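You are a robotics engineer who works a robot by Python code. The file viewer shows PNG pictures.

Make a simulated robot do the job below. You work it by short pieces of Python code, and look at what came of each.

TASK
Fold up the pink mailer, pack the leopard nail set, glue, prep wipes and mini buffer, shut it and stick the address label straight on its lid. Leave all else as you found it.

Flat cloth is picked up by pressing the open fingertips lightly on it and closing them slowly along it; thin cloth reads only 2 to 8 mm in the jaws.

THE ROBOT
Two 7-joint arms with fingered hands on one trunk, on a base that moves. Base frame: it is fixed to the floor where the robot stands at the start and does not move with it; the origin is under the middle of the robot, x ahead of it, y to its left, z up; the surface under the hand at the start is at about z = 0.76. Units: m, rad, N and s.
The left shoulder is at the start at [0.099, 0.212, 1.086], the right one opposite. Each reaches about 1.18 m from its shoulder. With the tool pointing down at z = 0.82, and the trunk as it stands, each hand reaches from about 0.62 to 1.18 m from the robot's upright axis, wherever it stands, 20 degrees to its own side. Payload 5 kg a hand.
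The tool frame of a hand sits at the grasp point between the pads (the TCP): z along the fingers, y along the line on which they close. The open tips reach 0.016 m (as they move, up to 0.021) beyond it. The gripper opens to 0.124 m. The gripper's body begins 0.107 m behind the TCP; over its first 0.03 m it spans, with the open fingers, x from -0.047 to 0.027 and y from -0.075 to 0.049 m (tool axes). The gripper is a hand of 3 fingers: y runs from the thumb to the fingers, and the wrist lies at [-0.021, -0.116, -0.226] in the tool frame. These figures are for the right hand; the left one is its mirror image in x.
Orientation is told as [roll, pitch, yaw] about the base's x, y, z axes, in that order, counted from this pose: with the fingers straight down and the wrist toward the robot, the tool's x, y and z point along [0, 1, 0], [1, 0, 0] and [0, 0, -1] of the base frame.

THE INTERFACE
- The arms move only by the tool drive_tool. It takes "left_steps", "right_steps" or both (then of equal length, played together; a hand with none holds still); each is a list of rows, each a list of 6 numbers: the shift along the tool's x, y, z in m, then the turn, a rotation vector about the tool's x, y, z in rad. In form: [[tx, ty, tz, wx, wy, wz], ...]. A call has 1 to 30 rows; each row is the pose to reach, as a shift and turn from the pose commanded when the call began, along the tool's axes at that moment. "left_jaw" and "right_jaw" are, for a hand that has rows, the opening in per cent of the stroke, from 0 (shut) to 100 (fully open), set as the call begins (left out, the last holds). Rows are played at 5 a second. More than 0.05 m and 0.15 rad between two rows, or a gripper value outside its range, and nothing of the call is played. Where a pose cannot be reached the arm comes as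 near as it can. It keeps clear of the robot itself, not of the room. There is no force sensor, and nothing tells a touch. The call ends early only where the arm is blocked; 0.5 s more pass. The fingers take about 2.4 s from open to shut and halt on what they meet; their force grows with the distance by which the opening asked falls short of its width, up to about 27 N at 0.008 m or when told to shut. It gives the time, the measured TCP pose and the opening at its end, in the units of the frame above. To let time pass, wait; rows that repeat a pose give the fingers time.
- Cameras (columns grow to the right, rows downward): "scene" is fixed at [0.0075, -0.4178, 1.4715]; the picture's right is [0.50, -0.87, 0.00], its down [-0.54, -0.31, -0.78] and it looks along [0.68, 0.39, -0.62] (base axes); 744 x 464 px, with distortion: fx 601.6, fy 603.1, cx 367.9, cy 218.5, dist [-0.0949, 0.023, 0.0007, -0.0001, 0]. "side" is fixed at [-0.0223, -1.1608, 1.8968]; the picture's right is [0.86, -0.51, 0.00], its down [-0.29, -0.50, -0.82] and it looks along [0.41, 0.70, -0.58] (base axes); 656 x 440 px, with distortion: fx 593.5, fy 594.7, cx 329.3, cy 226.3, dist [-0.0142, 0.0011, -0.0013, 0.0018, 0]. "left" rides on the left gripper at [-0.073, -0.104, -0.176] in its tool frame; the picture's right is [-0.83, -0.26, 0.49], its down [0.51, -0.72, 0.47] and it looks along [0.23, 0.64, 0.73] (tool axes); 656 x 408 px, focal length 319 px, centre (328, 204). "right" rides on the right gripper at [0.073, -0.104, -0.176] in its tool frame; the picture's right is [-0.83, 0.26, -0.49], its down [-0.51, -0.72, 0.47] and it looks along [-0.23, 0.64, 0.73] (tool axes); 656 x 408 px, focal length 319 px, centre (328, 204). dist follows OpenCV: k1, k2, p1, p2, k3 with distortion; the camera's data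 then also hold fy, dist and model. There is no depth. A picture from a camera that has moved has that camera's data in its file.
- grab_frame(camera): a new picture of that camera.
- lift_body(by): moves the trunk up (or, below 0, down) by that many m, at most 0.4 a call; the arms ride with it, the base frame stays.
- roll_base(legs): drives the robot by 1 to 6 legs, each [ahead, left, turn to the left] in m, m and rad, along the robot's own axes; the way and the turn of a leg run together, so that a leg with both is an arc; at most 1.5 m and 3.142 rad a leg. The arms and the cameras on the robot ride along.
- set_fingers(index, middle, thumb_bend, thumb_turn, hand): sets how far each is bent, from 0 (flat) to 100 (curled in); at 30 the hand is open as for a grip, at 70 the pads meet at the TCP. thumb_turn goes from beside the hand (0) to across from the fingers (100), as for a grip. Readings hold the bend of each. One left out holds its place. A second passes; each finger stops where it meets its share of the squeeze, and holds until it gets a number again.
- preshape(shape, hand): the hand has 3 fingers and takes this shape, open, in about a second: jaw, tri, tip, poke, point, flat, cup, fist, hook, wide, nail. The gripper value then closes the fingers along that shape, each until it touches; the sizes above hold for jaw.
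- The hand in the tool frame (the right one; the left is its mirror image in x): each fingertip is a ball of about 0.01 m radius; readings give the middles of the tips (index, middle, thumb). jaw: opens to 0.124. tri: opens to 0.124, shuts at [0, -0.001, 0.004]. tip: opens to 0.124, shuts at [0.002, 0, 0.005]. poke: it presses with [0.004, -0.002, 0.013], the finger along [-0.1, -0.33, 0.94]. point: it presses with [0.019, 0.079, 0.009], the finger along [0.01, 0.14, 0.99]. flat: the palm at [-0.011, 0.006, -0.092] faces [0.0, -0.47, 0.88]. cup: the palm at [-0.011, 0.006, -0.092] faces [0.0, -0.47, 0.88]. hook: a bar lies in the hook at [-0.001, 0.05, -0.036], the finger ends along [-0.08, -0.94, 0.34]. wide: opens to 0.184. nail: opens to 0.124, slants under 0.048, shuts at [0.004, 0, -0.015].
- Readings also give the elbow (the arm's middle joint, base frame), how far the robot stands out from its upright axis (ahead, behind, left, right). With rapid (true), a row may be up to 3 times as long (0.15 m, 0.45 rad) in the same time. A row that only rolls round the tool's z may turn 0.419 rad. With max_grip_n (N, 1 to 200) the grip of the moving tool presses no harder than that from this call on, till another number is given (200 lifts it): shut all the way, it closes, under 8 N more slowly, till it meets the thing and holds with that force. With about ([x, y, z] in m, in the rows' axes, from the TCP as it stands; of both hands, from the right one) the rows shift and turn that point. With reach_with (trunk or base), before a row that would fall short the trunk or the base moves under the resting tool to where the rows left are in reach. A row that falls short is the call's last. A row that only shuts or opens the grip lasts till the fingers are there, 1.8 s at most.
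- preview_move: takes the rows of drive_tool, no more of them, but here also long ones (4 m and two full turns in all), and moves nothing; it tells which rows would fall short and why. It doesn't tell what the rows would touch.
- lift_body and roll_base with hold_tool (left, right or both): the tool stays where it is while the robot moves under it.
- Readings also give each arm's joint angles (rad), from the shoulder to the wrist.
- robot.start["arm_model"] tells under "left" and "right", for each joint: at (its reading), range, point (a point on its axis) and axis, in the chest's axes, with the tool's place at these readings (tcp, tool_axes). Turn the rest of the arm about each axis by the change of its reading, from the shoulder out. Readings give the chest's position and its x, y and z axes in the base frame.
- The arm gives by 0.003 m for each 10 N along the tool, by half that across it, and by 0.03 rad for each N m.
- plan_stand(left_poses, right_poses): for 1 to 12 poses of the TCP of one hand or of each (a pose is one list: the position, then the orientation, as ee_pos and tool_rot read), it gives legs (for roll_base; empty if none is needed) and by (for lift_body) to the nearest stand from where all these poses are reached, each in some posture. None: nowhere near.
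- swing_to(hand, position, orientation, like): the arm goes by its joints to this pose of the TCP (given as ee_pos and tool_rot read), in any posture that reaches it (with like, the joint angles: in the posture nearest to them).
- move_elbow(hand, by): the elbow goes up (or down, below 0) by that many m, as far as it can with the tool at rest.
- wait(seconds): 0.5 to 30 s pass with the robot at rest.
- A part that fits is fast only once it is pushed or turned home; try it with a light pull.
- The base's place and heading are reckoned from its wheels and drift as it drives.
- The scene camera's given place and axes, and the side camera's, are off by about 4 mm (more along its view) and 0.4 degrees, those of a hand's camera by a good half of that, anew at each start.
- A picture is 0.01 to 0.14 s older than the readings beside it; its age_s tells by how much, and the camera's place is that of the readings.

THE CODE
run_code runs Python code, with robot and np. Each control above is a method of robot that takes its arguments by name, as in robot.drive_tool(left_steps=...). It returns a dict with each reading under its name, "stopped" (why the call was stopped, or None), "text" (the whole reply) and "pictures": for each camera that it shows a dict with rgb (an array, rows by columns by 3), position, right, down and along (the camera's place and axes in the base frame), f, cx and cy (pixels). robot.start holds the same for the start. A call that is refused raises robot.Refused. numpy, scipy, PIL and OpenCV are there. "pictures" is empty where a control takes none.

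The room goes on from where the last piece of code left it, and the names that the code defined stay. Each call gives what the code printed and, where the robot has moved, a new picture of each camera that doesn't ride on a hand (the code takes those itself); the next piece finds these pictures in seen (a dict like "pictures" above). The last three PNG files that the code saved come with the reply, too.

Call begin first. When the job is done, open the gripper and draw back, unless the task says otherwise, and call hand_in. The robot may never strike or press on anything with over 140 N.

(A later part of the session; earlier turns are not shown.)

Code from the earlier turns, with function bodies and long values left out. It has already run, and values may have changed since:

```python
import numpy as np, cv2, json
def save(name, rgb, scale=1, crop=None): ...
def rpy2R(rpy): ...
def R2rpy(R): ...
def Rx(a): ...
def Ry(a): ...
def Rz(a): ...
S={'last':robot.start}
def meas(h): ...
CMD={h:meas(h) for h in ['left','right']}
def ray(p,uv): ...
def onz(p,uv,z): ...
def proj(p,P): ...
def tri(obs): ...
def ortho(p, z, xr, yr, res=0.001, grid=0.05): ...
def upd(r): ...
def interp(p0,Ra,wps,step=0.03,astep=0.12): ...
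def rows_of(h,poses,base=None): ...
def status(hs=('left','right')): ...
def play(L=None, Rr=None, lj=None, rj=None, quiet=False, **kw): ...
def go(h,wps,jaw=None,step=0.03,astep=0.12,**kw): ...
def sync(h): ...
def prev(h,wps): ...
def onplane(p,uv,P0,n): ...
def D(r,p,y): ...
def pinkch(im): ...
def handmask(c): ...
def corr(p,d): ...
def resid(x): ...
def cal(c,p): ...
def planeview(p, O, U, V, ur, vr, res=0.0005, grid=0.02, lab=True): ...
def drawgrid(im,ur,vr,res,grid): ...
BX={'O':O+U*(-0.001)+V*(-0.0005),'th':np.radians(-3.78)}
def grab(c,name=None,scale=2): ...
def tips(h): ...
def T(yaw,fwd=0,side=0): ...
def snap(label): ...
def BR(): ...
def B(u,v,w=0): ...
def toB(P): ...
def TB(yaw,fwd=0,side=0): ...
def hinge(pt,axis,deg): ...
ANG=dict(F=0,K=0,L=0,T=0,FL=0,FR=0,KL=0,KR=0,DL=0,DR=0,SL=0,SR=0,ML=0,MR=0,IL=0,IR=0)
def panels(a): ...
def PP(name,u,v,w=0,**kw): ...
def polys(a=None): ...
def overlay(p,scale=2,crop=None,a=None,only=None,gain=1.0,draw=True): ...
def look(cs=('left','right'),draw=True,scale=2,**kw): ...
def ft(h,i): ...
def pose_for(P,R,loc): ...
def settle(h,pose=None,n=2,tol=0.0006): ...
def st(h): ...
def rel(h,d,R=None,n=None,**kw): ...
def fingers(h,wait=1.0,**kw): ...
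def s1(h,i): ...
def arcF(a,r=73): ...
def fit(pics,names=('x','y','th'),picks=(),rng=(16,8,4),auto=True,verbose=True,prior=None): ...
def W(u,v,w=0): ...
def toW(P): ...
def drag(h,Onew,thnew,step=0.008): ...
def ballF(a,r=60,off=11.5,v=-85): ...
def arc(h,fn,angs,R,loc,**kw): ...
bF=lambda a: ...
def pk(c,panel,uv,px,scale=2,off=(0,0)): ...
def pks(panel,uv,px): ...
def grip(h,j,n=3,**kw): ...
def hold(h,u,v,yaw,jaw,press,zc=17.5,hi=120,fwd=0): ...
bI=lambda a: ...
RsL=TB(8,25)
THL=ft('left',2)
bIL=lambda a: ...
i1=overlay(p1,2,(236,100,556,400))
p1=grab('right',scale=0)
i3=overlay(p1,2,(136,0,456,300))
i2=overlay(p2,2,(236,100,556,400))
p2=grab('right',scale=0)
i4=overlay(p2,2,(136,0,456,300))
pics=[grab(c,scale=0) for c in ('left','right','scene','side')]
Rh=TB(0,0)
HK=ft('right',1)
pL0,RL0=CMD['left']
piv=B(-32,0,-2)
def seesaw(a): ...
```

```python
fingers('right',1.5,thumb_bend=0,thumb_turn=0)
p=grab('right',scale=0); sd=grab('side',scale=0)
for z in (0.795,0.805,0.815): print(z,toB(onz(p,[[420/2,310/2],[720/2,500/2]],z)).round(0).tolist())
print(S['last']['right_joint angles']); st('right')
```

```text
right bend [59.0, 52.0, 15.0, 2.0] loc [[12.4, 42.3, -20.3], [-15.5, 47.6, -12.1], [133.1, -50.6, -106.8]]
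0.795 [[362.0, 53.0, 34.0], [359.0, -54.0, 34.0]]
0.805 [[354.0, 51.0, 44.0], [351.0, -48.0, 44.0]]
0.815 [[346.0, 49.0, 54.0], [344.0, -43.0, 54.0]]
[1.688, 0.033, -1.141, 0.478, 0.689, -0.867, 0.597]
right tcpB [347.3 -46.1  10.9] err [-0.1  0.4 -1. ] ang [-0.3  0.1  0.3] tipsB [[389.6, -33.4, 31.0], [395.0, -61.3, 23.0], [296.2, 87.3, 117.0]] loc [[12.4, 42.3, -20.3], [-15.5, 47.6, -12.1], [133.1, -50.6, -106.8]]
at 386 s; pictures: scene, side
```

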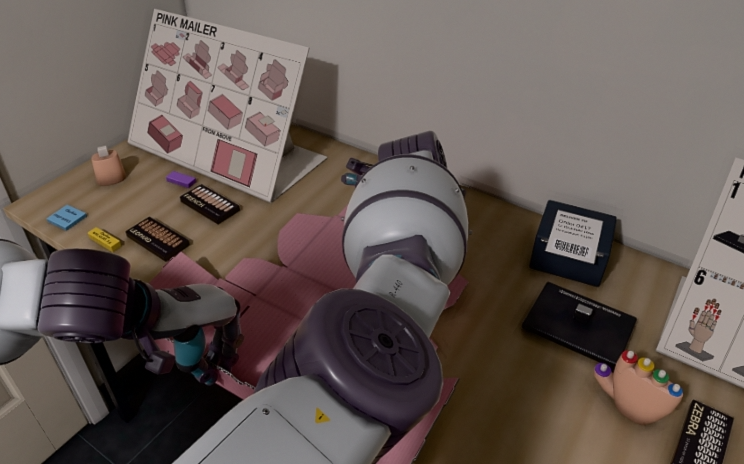

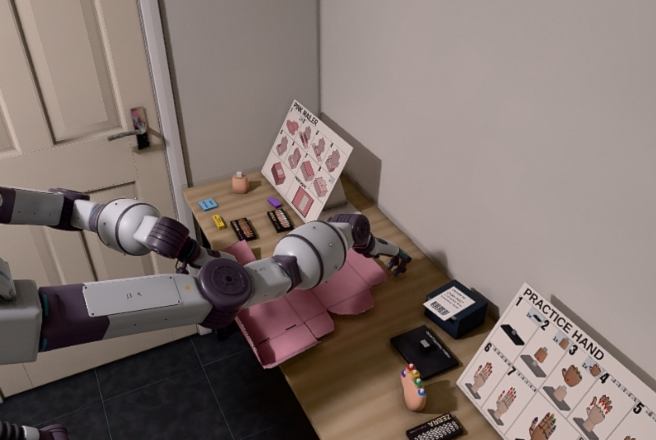

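```python
go('right',[pose_for(B(385,-62,16),Rh,HK),pose_for(B(349,-62,16),Rh,HK)],step=0.01,quiet=True); st('right')
play(L=[seesaw(a) for a in (9,7,5,3,1)],quiet=True)
grip('left',40)
fingers('right',1.0,thumb_bend=34,thumb_turn=15)
rel('left',(0,0,75))
look(('right','left'))
```

```text
right tcpB [299.3 -42.6   2.4] err [-2.1  3.9 -1.5] ang [-0.3  0.1  0.3] tipsB [[341.6, -29.8, 22.6], [347.0, -57.7, 14.5], [242.9, 90.9, 111.3]] loc [[12.4, 42.3, -20.3], [-15.5, 47.6, -12.1], [133.1, -55.9, -109.6]]
left gap 0.0504 loc [[-7.9, 34.0, 5.2], [15.8, 34.0, 3.1], [0.6, -35.9, 3.7]]
right bend [59.0, 52.0, 33.0, 14.0] loc [[12.4, 42.3, -20.3], [-15.5, 47.6, -12.1], [126.7, -41.2, -72.1]]
at 395 s; pictures: scene, side, v_right.png, v_left.png
```

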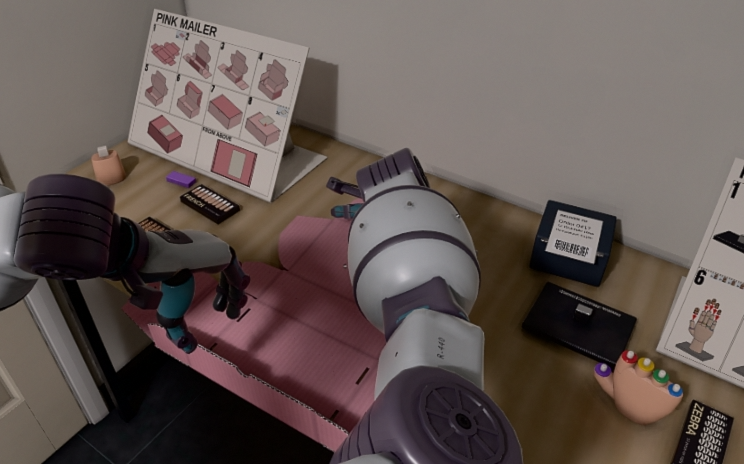

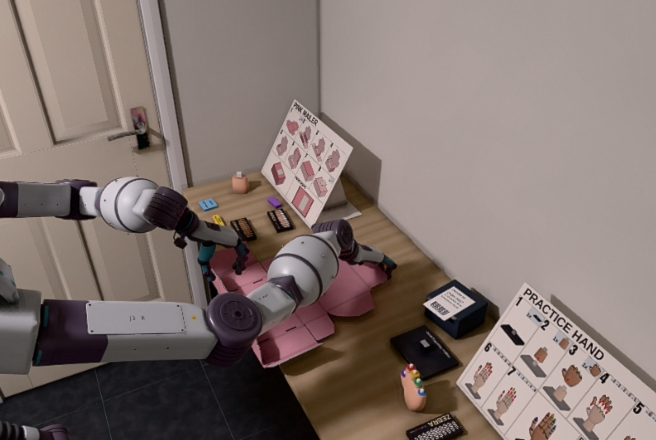

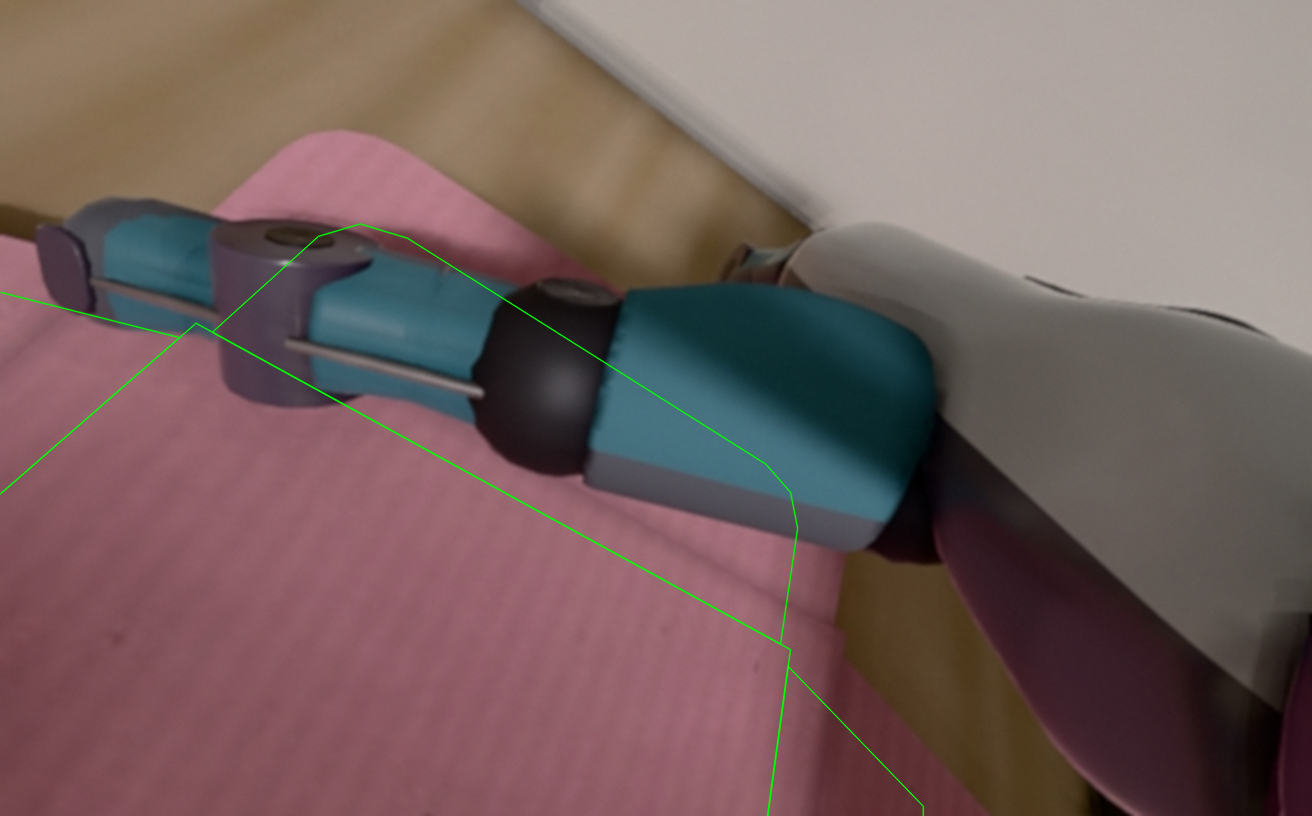

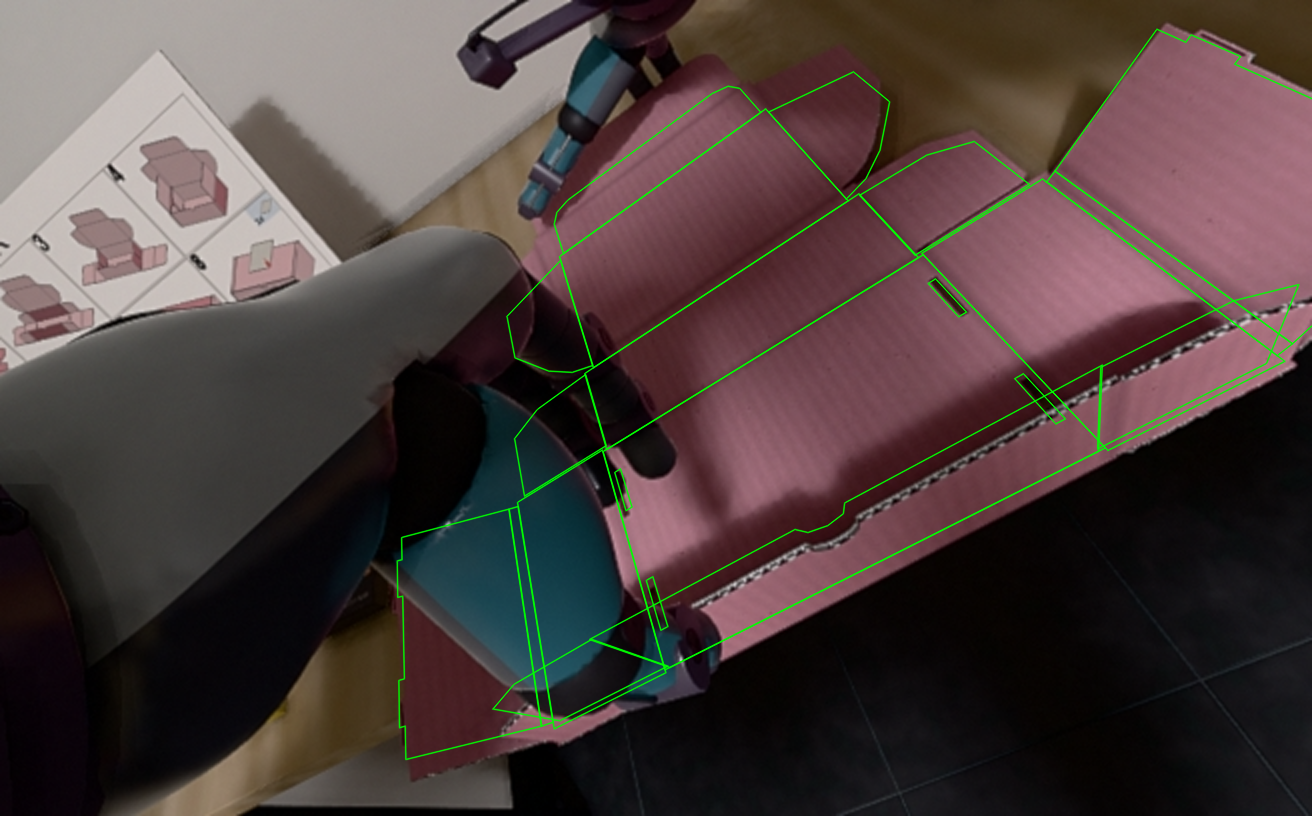

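```python
upd(robot.preshape(shape='hook',hand='right')); upd(robot.wait(seconds=1.5)); print(S['last']['right_fingertips'])
Rh=TB(15,0); HI=ft('right',0)
go('right',pose_for(B(343,-36,23.5),Rh,HI),astep=0.04,quiet=True); st('right')
RL_=TB(-70,0)
print(prev('left',(B(200,75,15),RL_)).split('\n')[0])
go('left',[(B(40,150,135),TB(-50,0)),(B(170,170,90),RL_)],jaw=70,quiet=True); print(S['last']['left_elbow'])
look(('left','side','scene'))
```

```text
[[0.0124, 0.0423, -0.0203], [-0.0155, 0.0476, -0.0121], [0.0618, 0.0599, -0.0501]]
right tcpB [304.3 -57.    1.8] err [-1.   2.  -1.4] ang [-0.2  0.2  0.2] tipsB [[342.0, -33.8, 21.9], [354.4, -59.4, 13.7], [346.1, 18.6, 51.4]] loc [[12.4, 42.3, -20.3], [-15.5, 47.6, -12.1], [61.8, 59.9, -50.1]]
every row is in reach
[0.1656, 0.3777, 1.0485]
at 403 s; pictures: scene, side, v_left.png, v_side.png, v_scene.png
```

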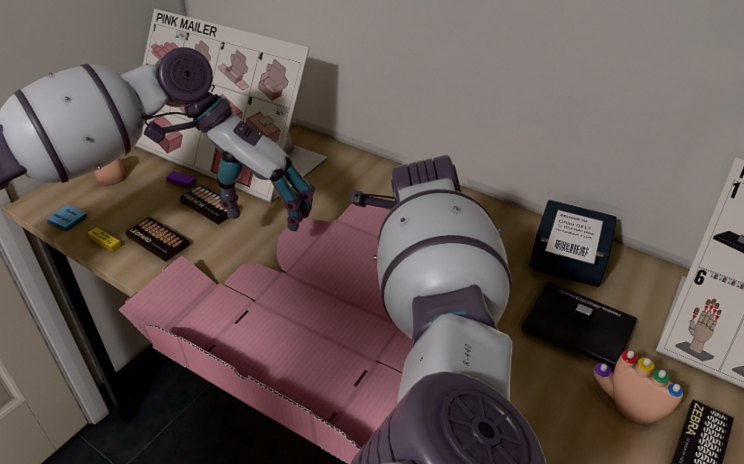

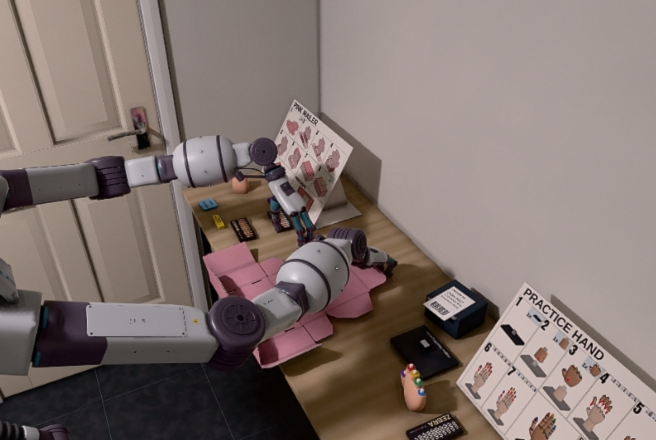

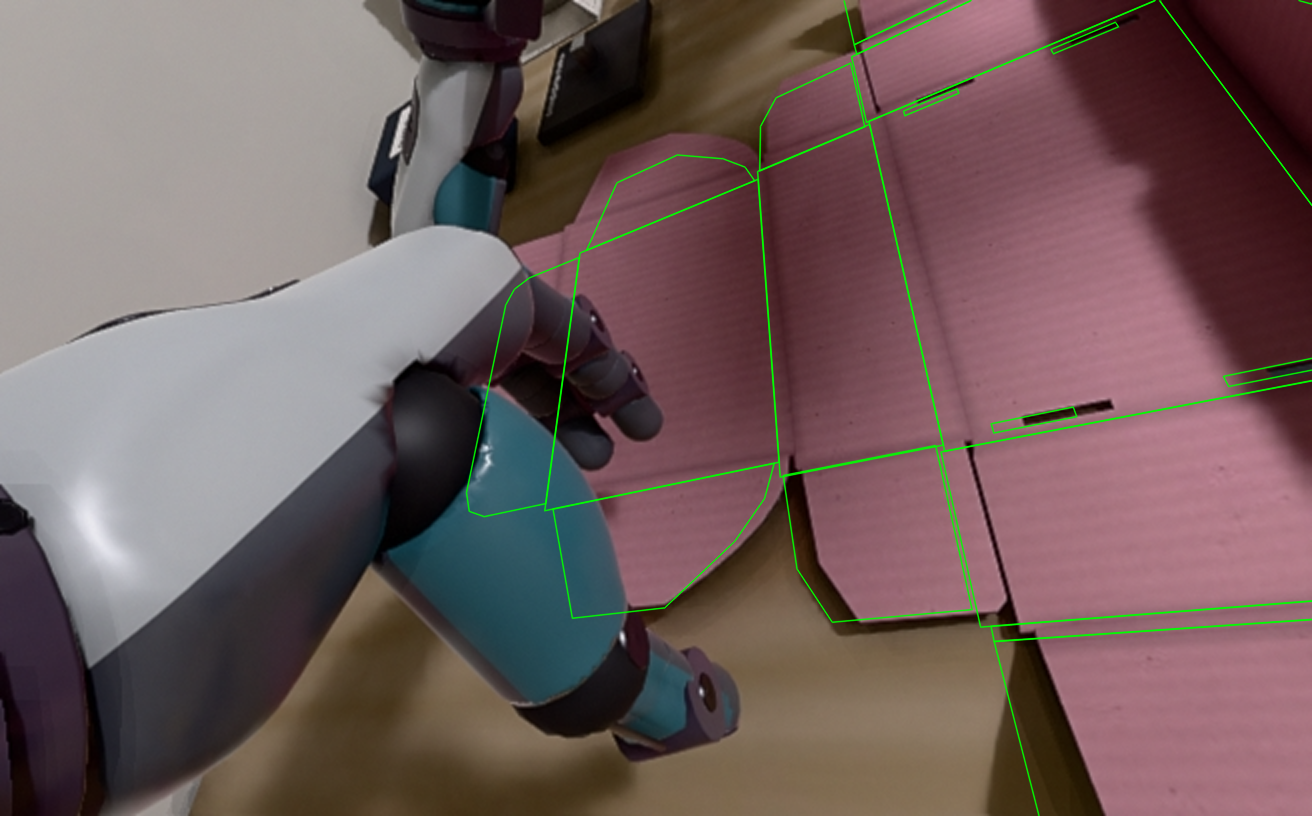

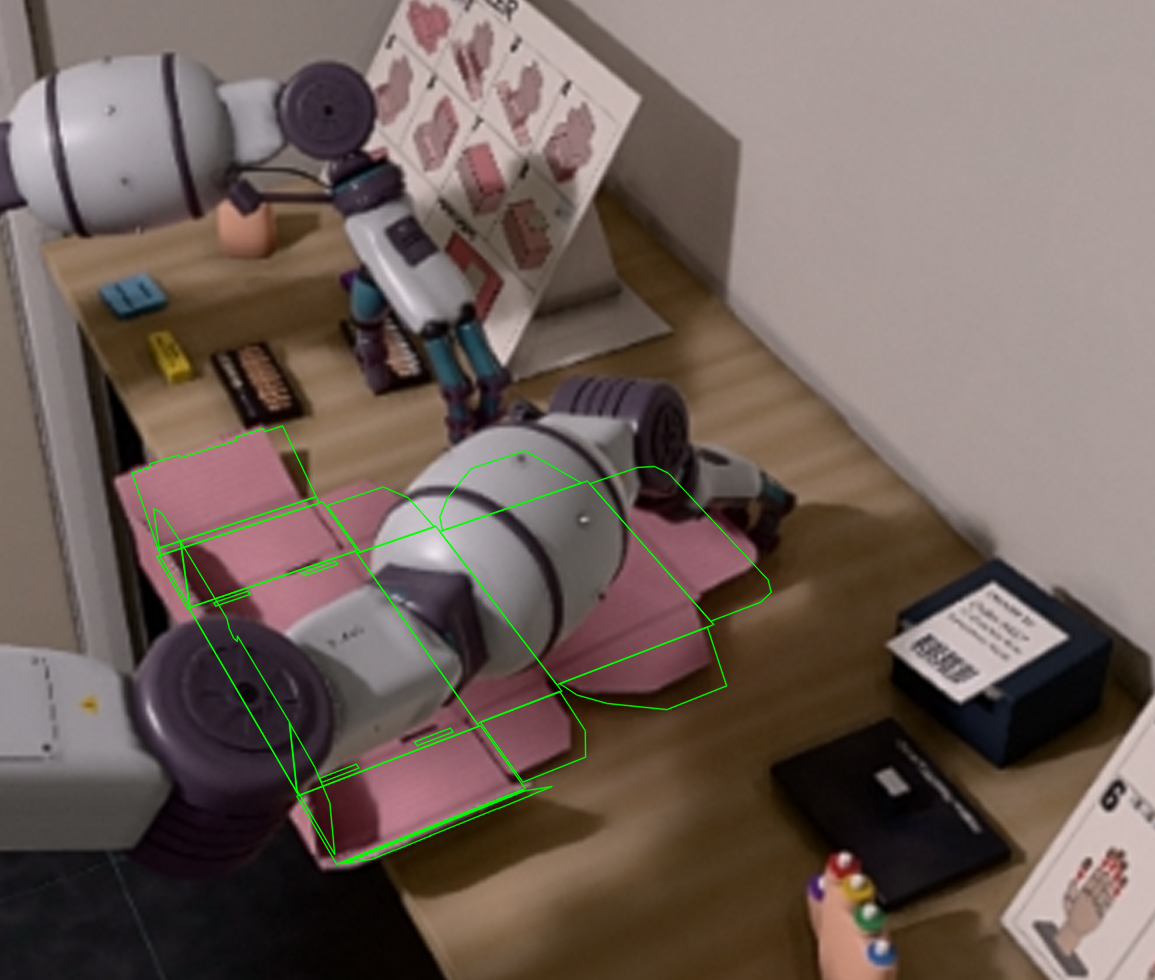

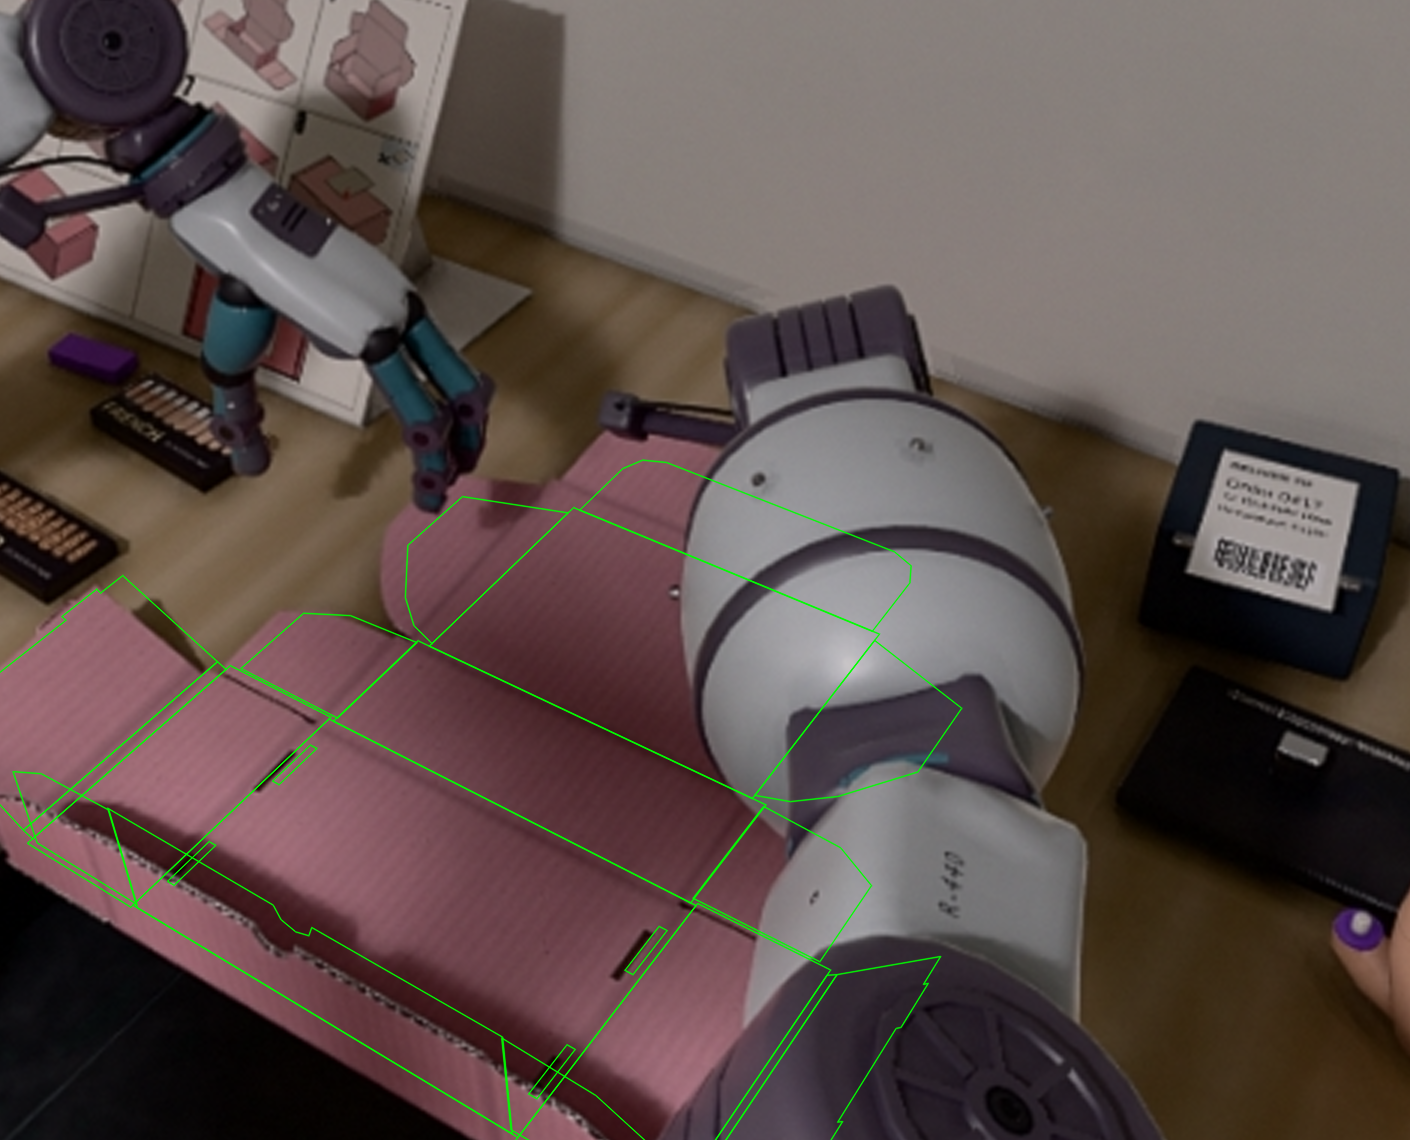

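```python
BX['O']+=np.array([-0.012,0.002,0]); ANG['K']=3; ANG['L']=3; ANG['T']=2; BX['O'][2]=0.7628
pics=[grab(c,scale=0) for c in ('left','right','scene','side')]
fit(pics,('x','y','th','z','K','L','T'),rng=(16,8,4)); print(toW(BX['O'])); st('right')
look(('right','left'))
```

```text
fit {'x': 418.2, 'y': -34.3, 'th': -1.4, 'z': 762.8, 'K': 9.3, 'L': -2.0, 'T': -1.2} n {'L': 7, 'T': 35, 'KL': 34, 'DL': 29, 'IL': 55, 'KR': 22, 'DR': 43, 'IR': 17, 'base': 1, 'F': 1, 'SL': 4, 'SR': 8, 'FL': 6, 'MR': 8} med 1.11 picks []
[-163.9612  -19.0975    2.0155]
right tcpB [312.8 -62.8   0.1] err [-1.4  2.4 -1.1] ang [-0.3  0.2  0.1] tipsB [[350.8, -40.3, 20.1], [362.8, -66.1, 12.0], [355.9, 12.1, 49.6]] loc [[12.4, 42.3, -20.3], [-15.5, 47.6, -12.1], [61.8, 59.9, -50.1]]
at 403 s; pictures: v_right.png, v_left.png
```

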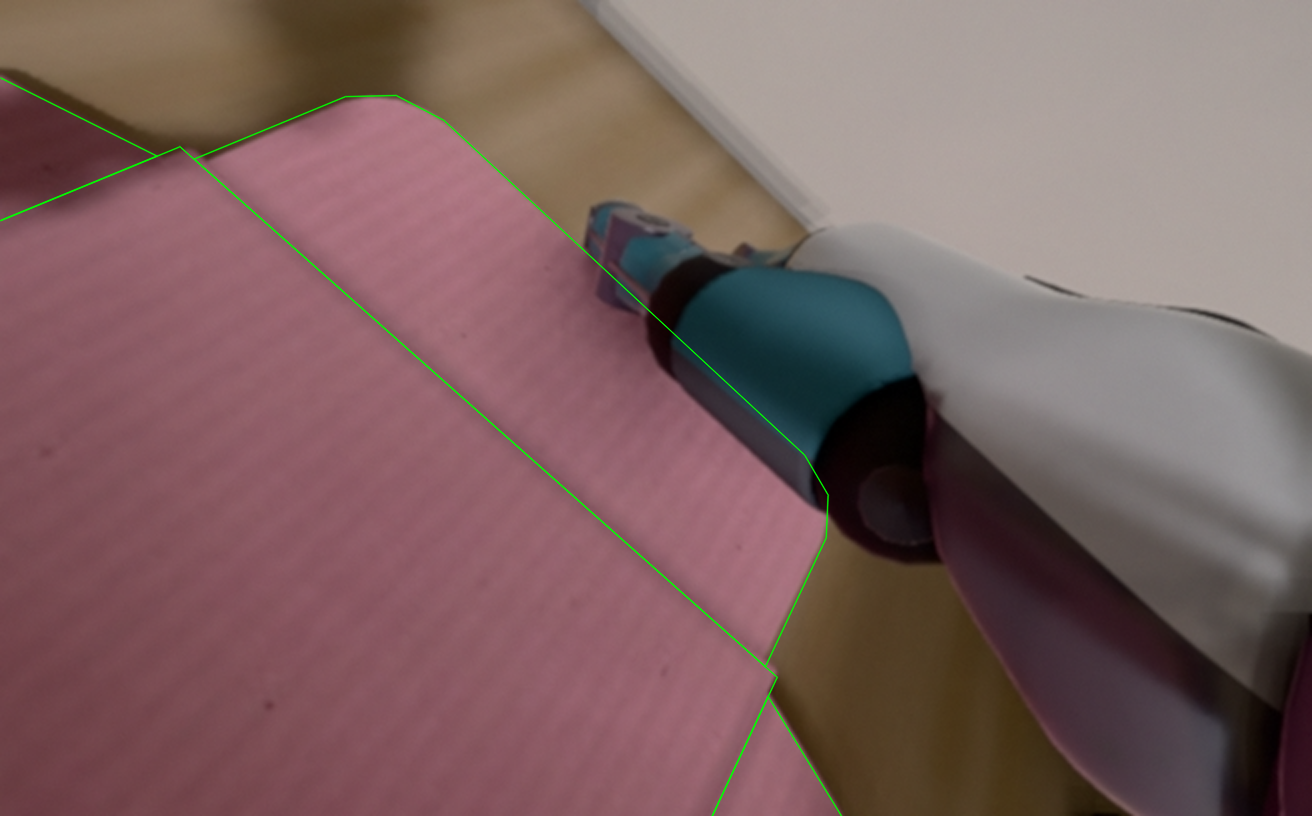

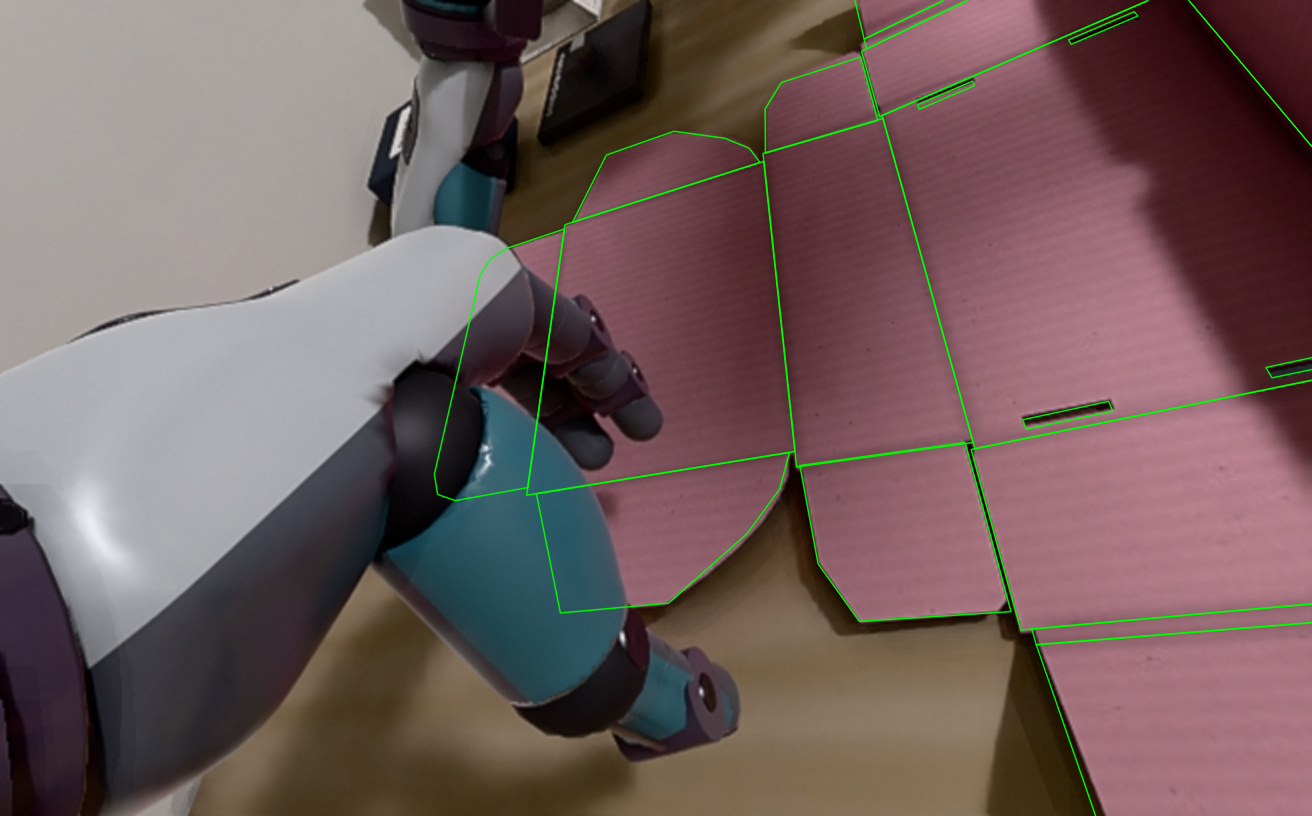

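```python
BX['O'][2]=0.7608; BX['O']+=BR()@np.array([-0.002,0,0])
RL_=TB(-70,0)
go('left',[(B(195,120,62),RL_),(B(198,72,52),RL_)],quiet=True); settle('left',tol=0.0015); st('left')
pR,RR_=CMD['right']; pL,_=CMD['left']
Ls=[];Rs_=[]
for t in np.linspace(0.1,1,10):
    Ls.append((pL+np.array([0,0,-0.040*t]),RL_)); Rs_.append((pR+BR()@np.array([-0.011*max(0,(t-0.3)/0.7),0,0]),RR_))
play(L=Ls,Rr=Rs_,quiet=True); st('left'); st('right')
ANG['K']=0; ANG['L']=0; ANG['T']=35
pics=[grab(c,scale=0) for c in ('left','right','scene','side')]
fit(pics,('x','y','th','T'),rng=(16,8,4)); print(toW(BX['O'])); st('right')
look(('right','left'))
```

```text
left tcpB [198.9  70.4  51.7] err [ 0.9 -1.6 -0.3] ang [ 0.1 -0.3  0.4] tipsB [[209.4, 17.8, 47.0], [232.3, 26.5, 47.5], [179.5, 121.0, 48.8]] loc [[-8.5, 52.9, 4.7], [16.0, 52.8, 4.3], [-0.6, -54.2, 2.9]]
left tcpB [199.1  71.1  18.1] err [ 1.1 -0.9  6.1] ang [-0.8 -0.6  0.3] tipsB [[209.5, 18.5, 14.2], [231.5, 27.1, 15.3], [181.2, 121.5, 14.3]] loc [[-8.5, 52.9, 4.7], [15.2, 52.5, 3.7], [0.7, -53.5, 2.9]]
right tcpB [304.3 -64.2  -0.6] err [-0.9  1.  -3.8] ang [-0.3  0.6 -0. ] tipsB [[342.5, -41.7, 19.2], [354.4, -67.6, 11.0], [347.9, 10.6, 48.7]] loc [[12.4, 42.3, -20.3], [-15.5, 47.6, -12.1], [61.8, 59.9, -50.1]]
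fit {'x': 411.3, 'y': -29.2, 'th': -2.4, 'T': 30.9} n {'K': 1, 'L': 2, 'T': 30, 'KL': 25, 'DL': 23, 'KR': 24, 'DR': 45, 'base': 15, 'F': 14, 'FL': 6, 'SL': 5, 'IL': 52, 'SR': 3, 'MR': 4, 'IR': 8} med 1.17 picks []
[-171.1845  -14.425     0.    ]
right tcpB [310.6 -63.5  -0.6] err [-0.9  1.  -3.8] ang [-0.3  0.6 -0. ] tipsB [[348.4, -40.4, 19.2], [360.7, -66.0, 11.0], [352.8, 12.1, 48.7]] loc [[12.4, 42.3, -20.3], [-15.5, 47.6, -12.1], [61.8, 59.9, -50.1]]
at 408 s; pictures: scene, side, v_right.png, v_left.png
```

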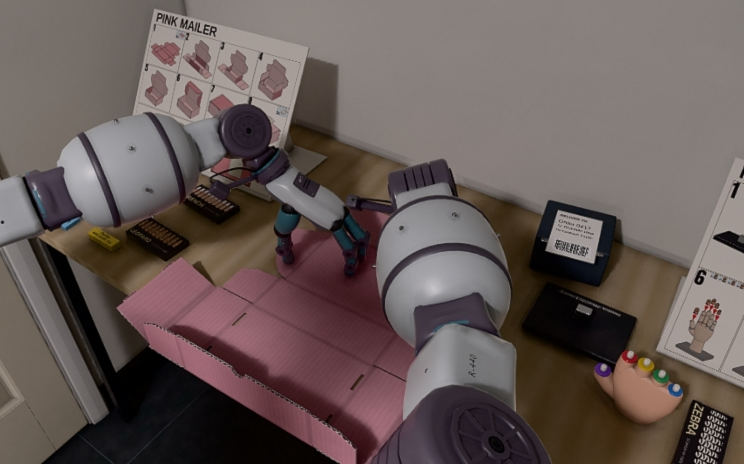

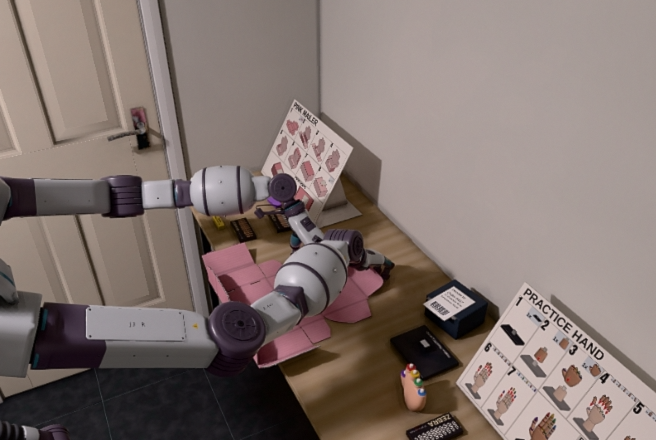

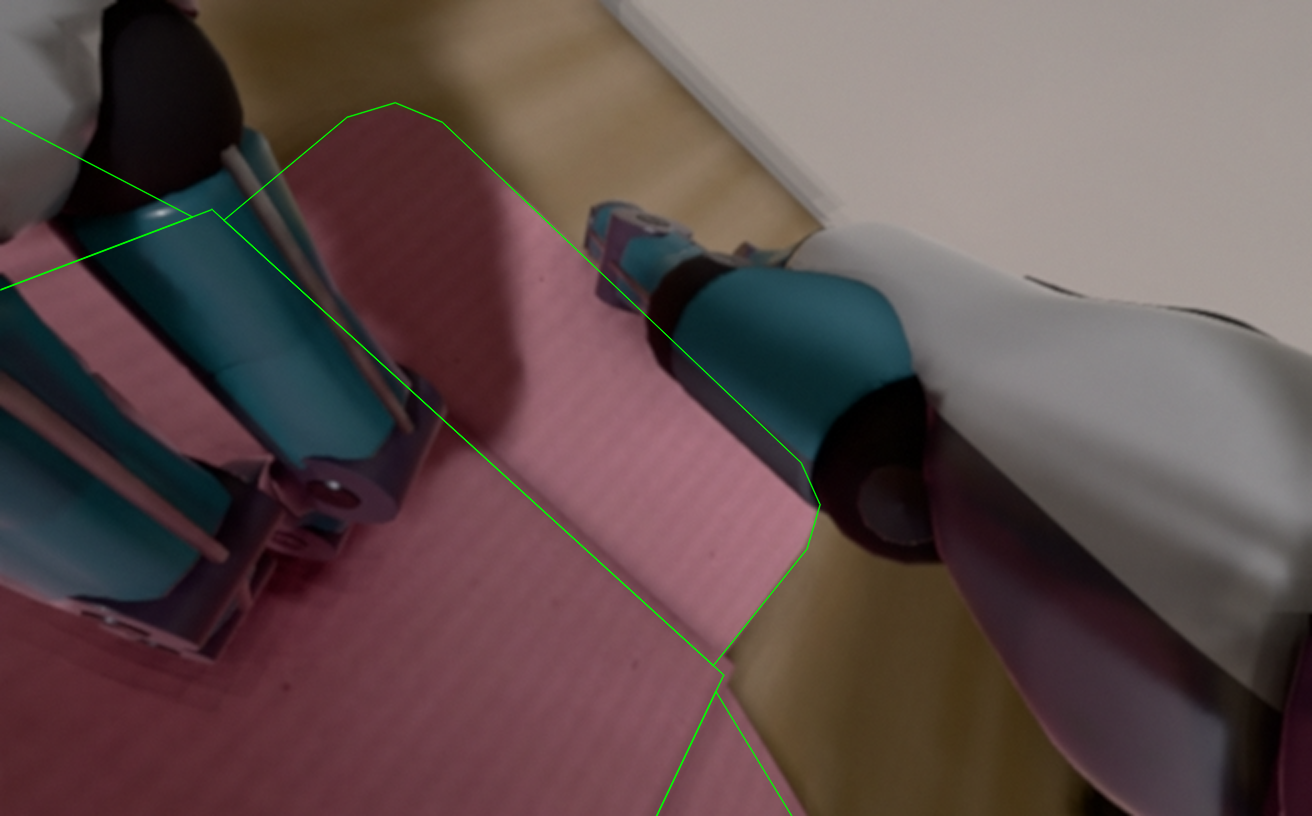

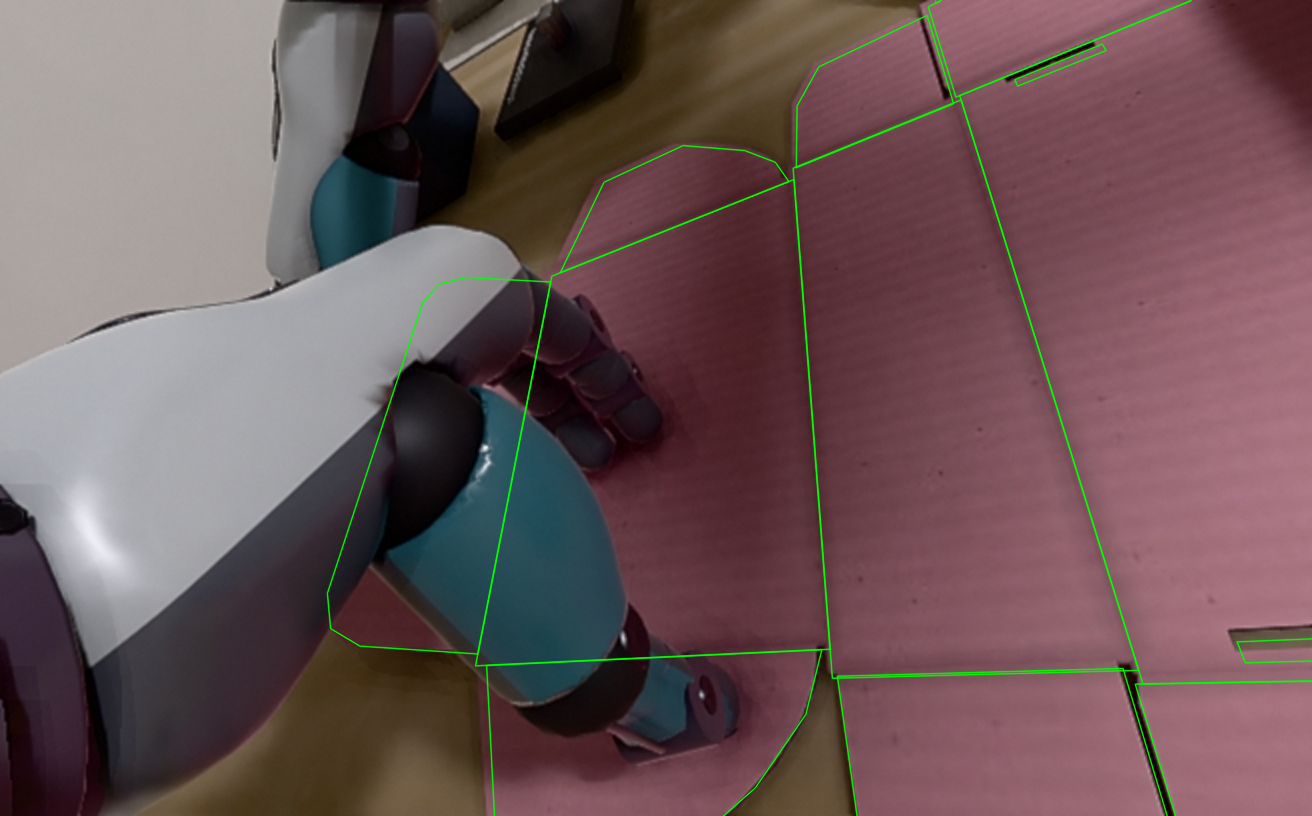

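```python
rel('right',(0,0,3))
def bT(a,r=56,off=12,v=None):
    return PP('T',291+r,-42-min(14,(a-30)/3) if v is None else v,-off,T=a)
arc('right',bT,np.arange(36,113,6),Rh,HI); s1('right',0)
ANG['T']=105
pics=[grab(c,scale=0) for c in ('left','right','scene','side')]
fit(pics,('x','y','th'),rng=(12,6,3)); print(toW(BX['O']))
look(('right','left'))
```

```text
right cmd tip [285.1 -56.   57. ] tip [284.1 -54.1  56.8] err [-1.1  2.   0. ] loc [ 12.4  42.3 -20.3]
fit {'x': 400.3, 'y': -4.4, 'th': -9.4} n {'K': 1, 'T': 13, 'KL': 25, 'DL': 24, 'KR': 33, 'DR': 39, 'FL': 8, 'SL': 12, 'IL': 50, 'IR': 20, 'L': 4} med 1.17 picks []
[-183.8251    9.5579    0.    ]
at 412 s; pictures: scene, side, v_right.png, v_left.png
```

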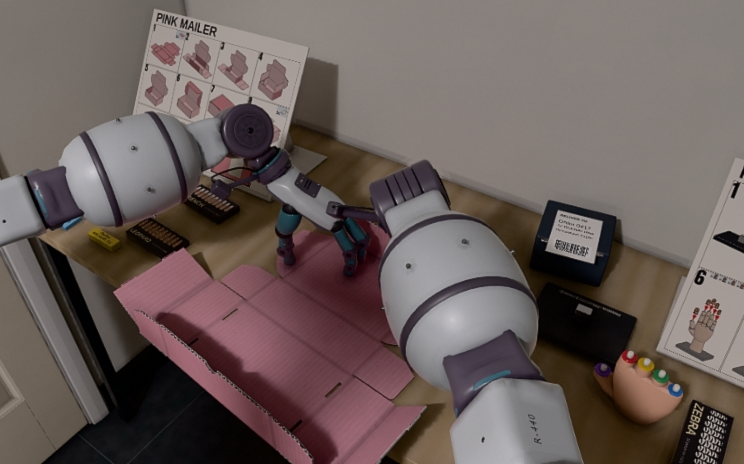

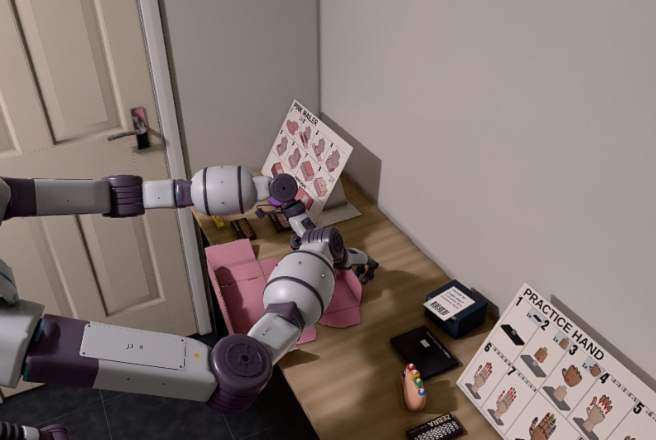

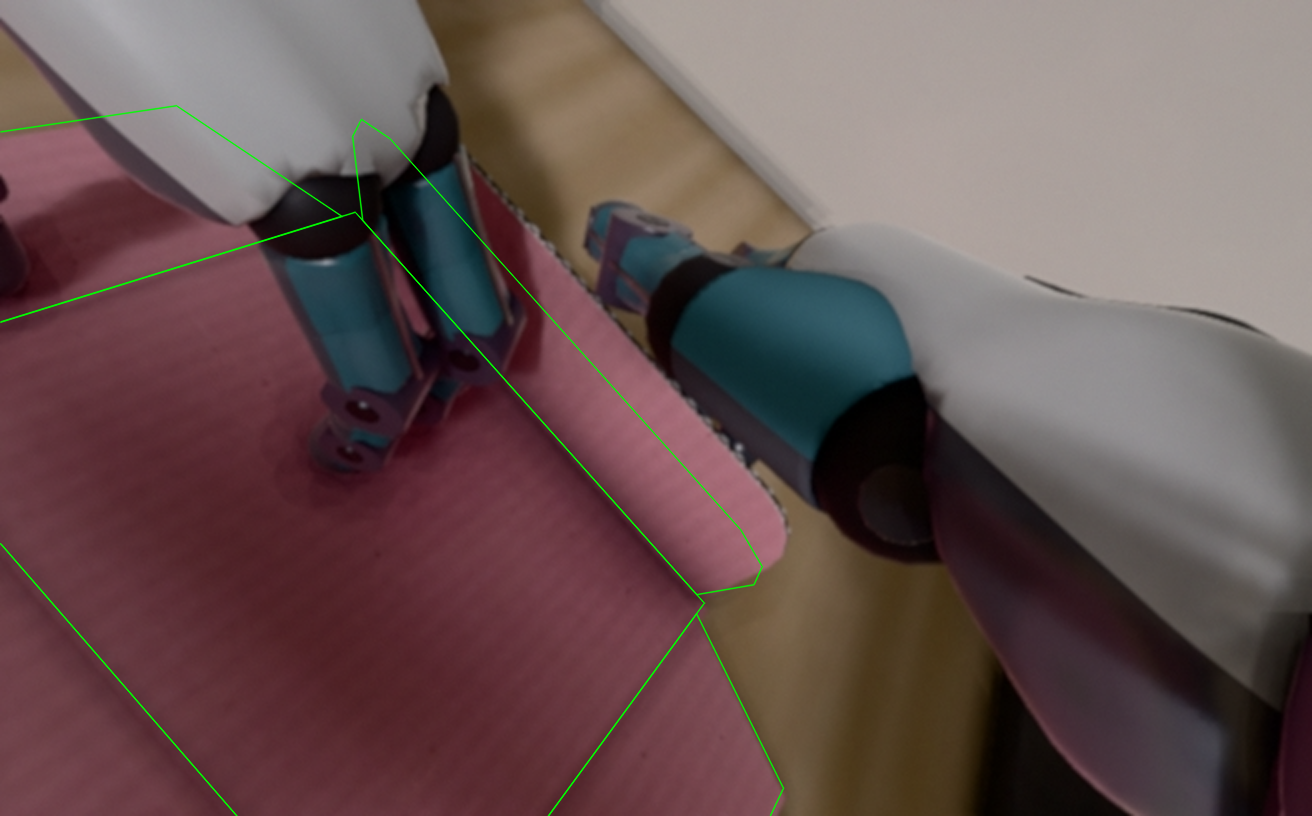

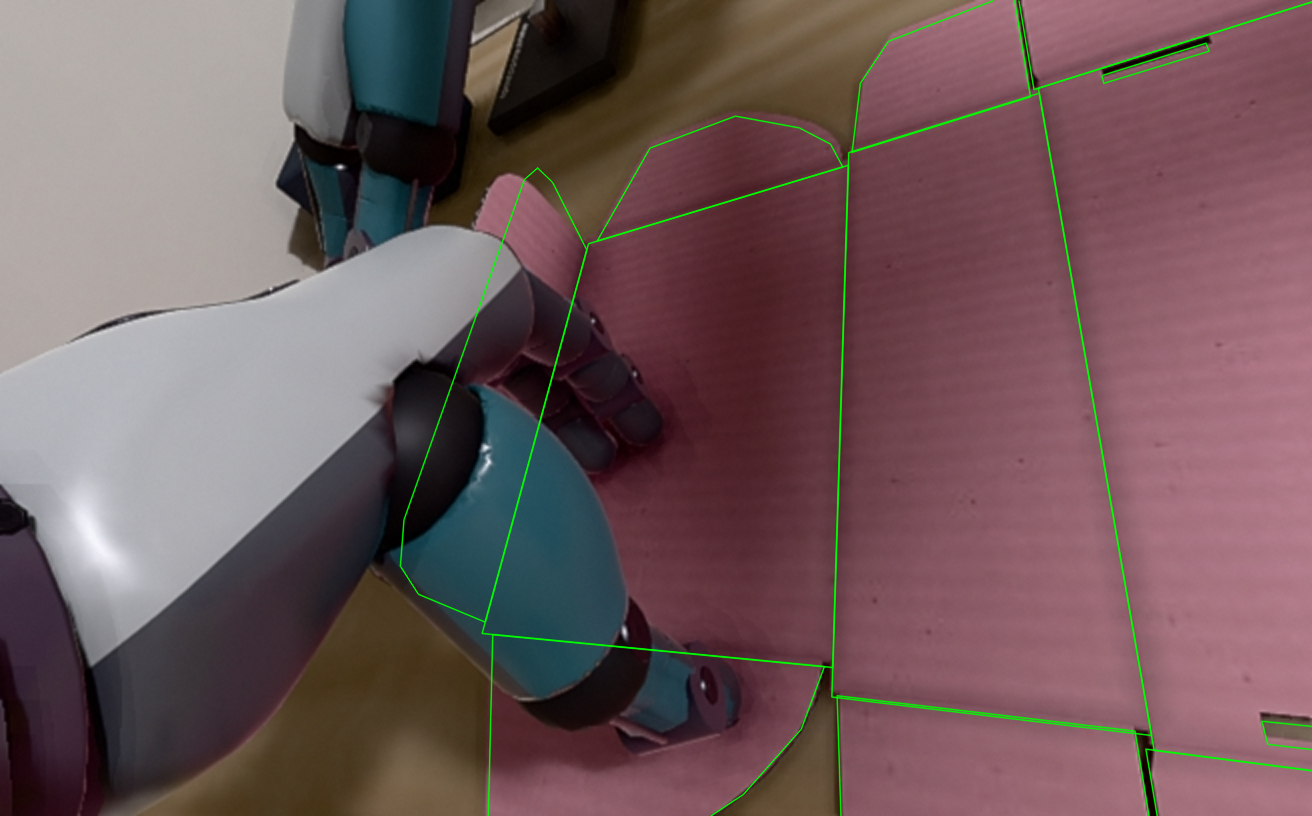

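```python
arc('right',lambda a:bT(a,v=-50),np.arange(80,19,-10),Rh,HI)
rel('right',(25,0,10)); rel('right',(0,0,70)); go('right',(W(90,-170,170),T(15,0)),quiet=True)
rel('left',(0,0,100))
go('left',(B(-74,35,130),TB(0,0)),quiet=True,jaw=35)
ANG['T']=50
pics=[grab(c,scale=0) for c in ('left','right','scene','side')]
fit(pics,('x','y','th','T'),rng=(12,6,3)); print(toW(BX['O']))
go('left',(B(-75,35,120),TB(0,0)),quiet=True); settle('left',tol=0.0015); go('left',(B(-75,35,51),TB(0,0)),quiet=True); st('left'); print(S['last']['left_joint angles'])
grip('left',0,max_grip_n=20)
drag('left',W(-100,-25),-1.0,step=0.008)
pics=[grab(c,scale=0) for c in ('left','right','scene','side')]
fit(pics,('x','y','th'),rng=(25,12,6,3)); print(toW(BX['O']))
look(('right','scene'))
```

```text
fit {'x': 399.6, 'y': -3.5, 'th': -10.4, 'T': 39.6} n {'L': 9, 'T': 119, 'DL': 39, 'IL': 37, 'KR': 28, 'DR': 79, 'SR': 3, 'IR': 28, 'K': 1, 'KL': 22, 'FL': 1, 'SL': 1} med 0.6 picks []
[-184.6031   10.4416    0.    ]
left tcpB [-74.8  34.1  54.6] err [ 0.2 -0.9  3.6] ang [-0.1  0.3 -0. ] tipsB [[-43.2, 26.2, 49.4], [-43.9, 49.9, 49.3], [-106.6, 33.9, 51.2]] loc [[-7.9, 31.6, 5.1], [15.8, 30.9, 5.1], [-0.2, -31.8, 3.5]]
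[1.178, 0.826, -1.04, 2.211, 0.492, -1.386, 0.99]
left gap 0.0001 loc [[-6.9, 7.1, 4.2], [14.9, 7.9, 3.6], [0.1, -10.1, 3.2]]
fit {'x': 469.2, 'y': -52.8, 'th': -6.1} n {'base': 70, 'F': 71, 'L': 5, 'T': 103, 'FL': 19, 'DL': 51, 'SL': 17, 'IL': 42, 'KR': 41, 'DR': 69, 'SR': 19, 'IR': 43, 'KL': 14, 'K': 1, 'FR': 7, 'MR': 14} med 0.87 picks []
[-111.8587  -34.2311    0.    ]
at 430 s; pictures: scene, side, v_right.png, v_scene.png
```

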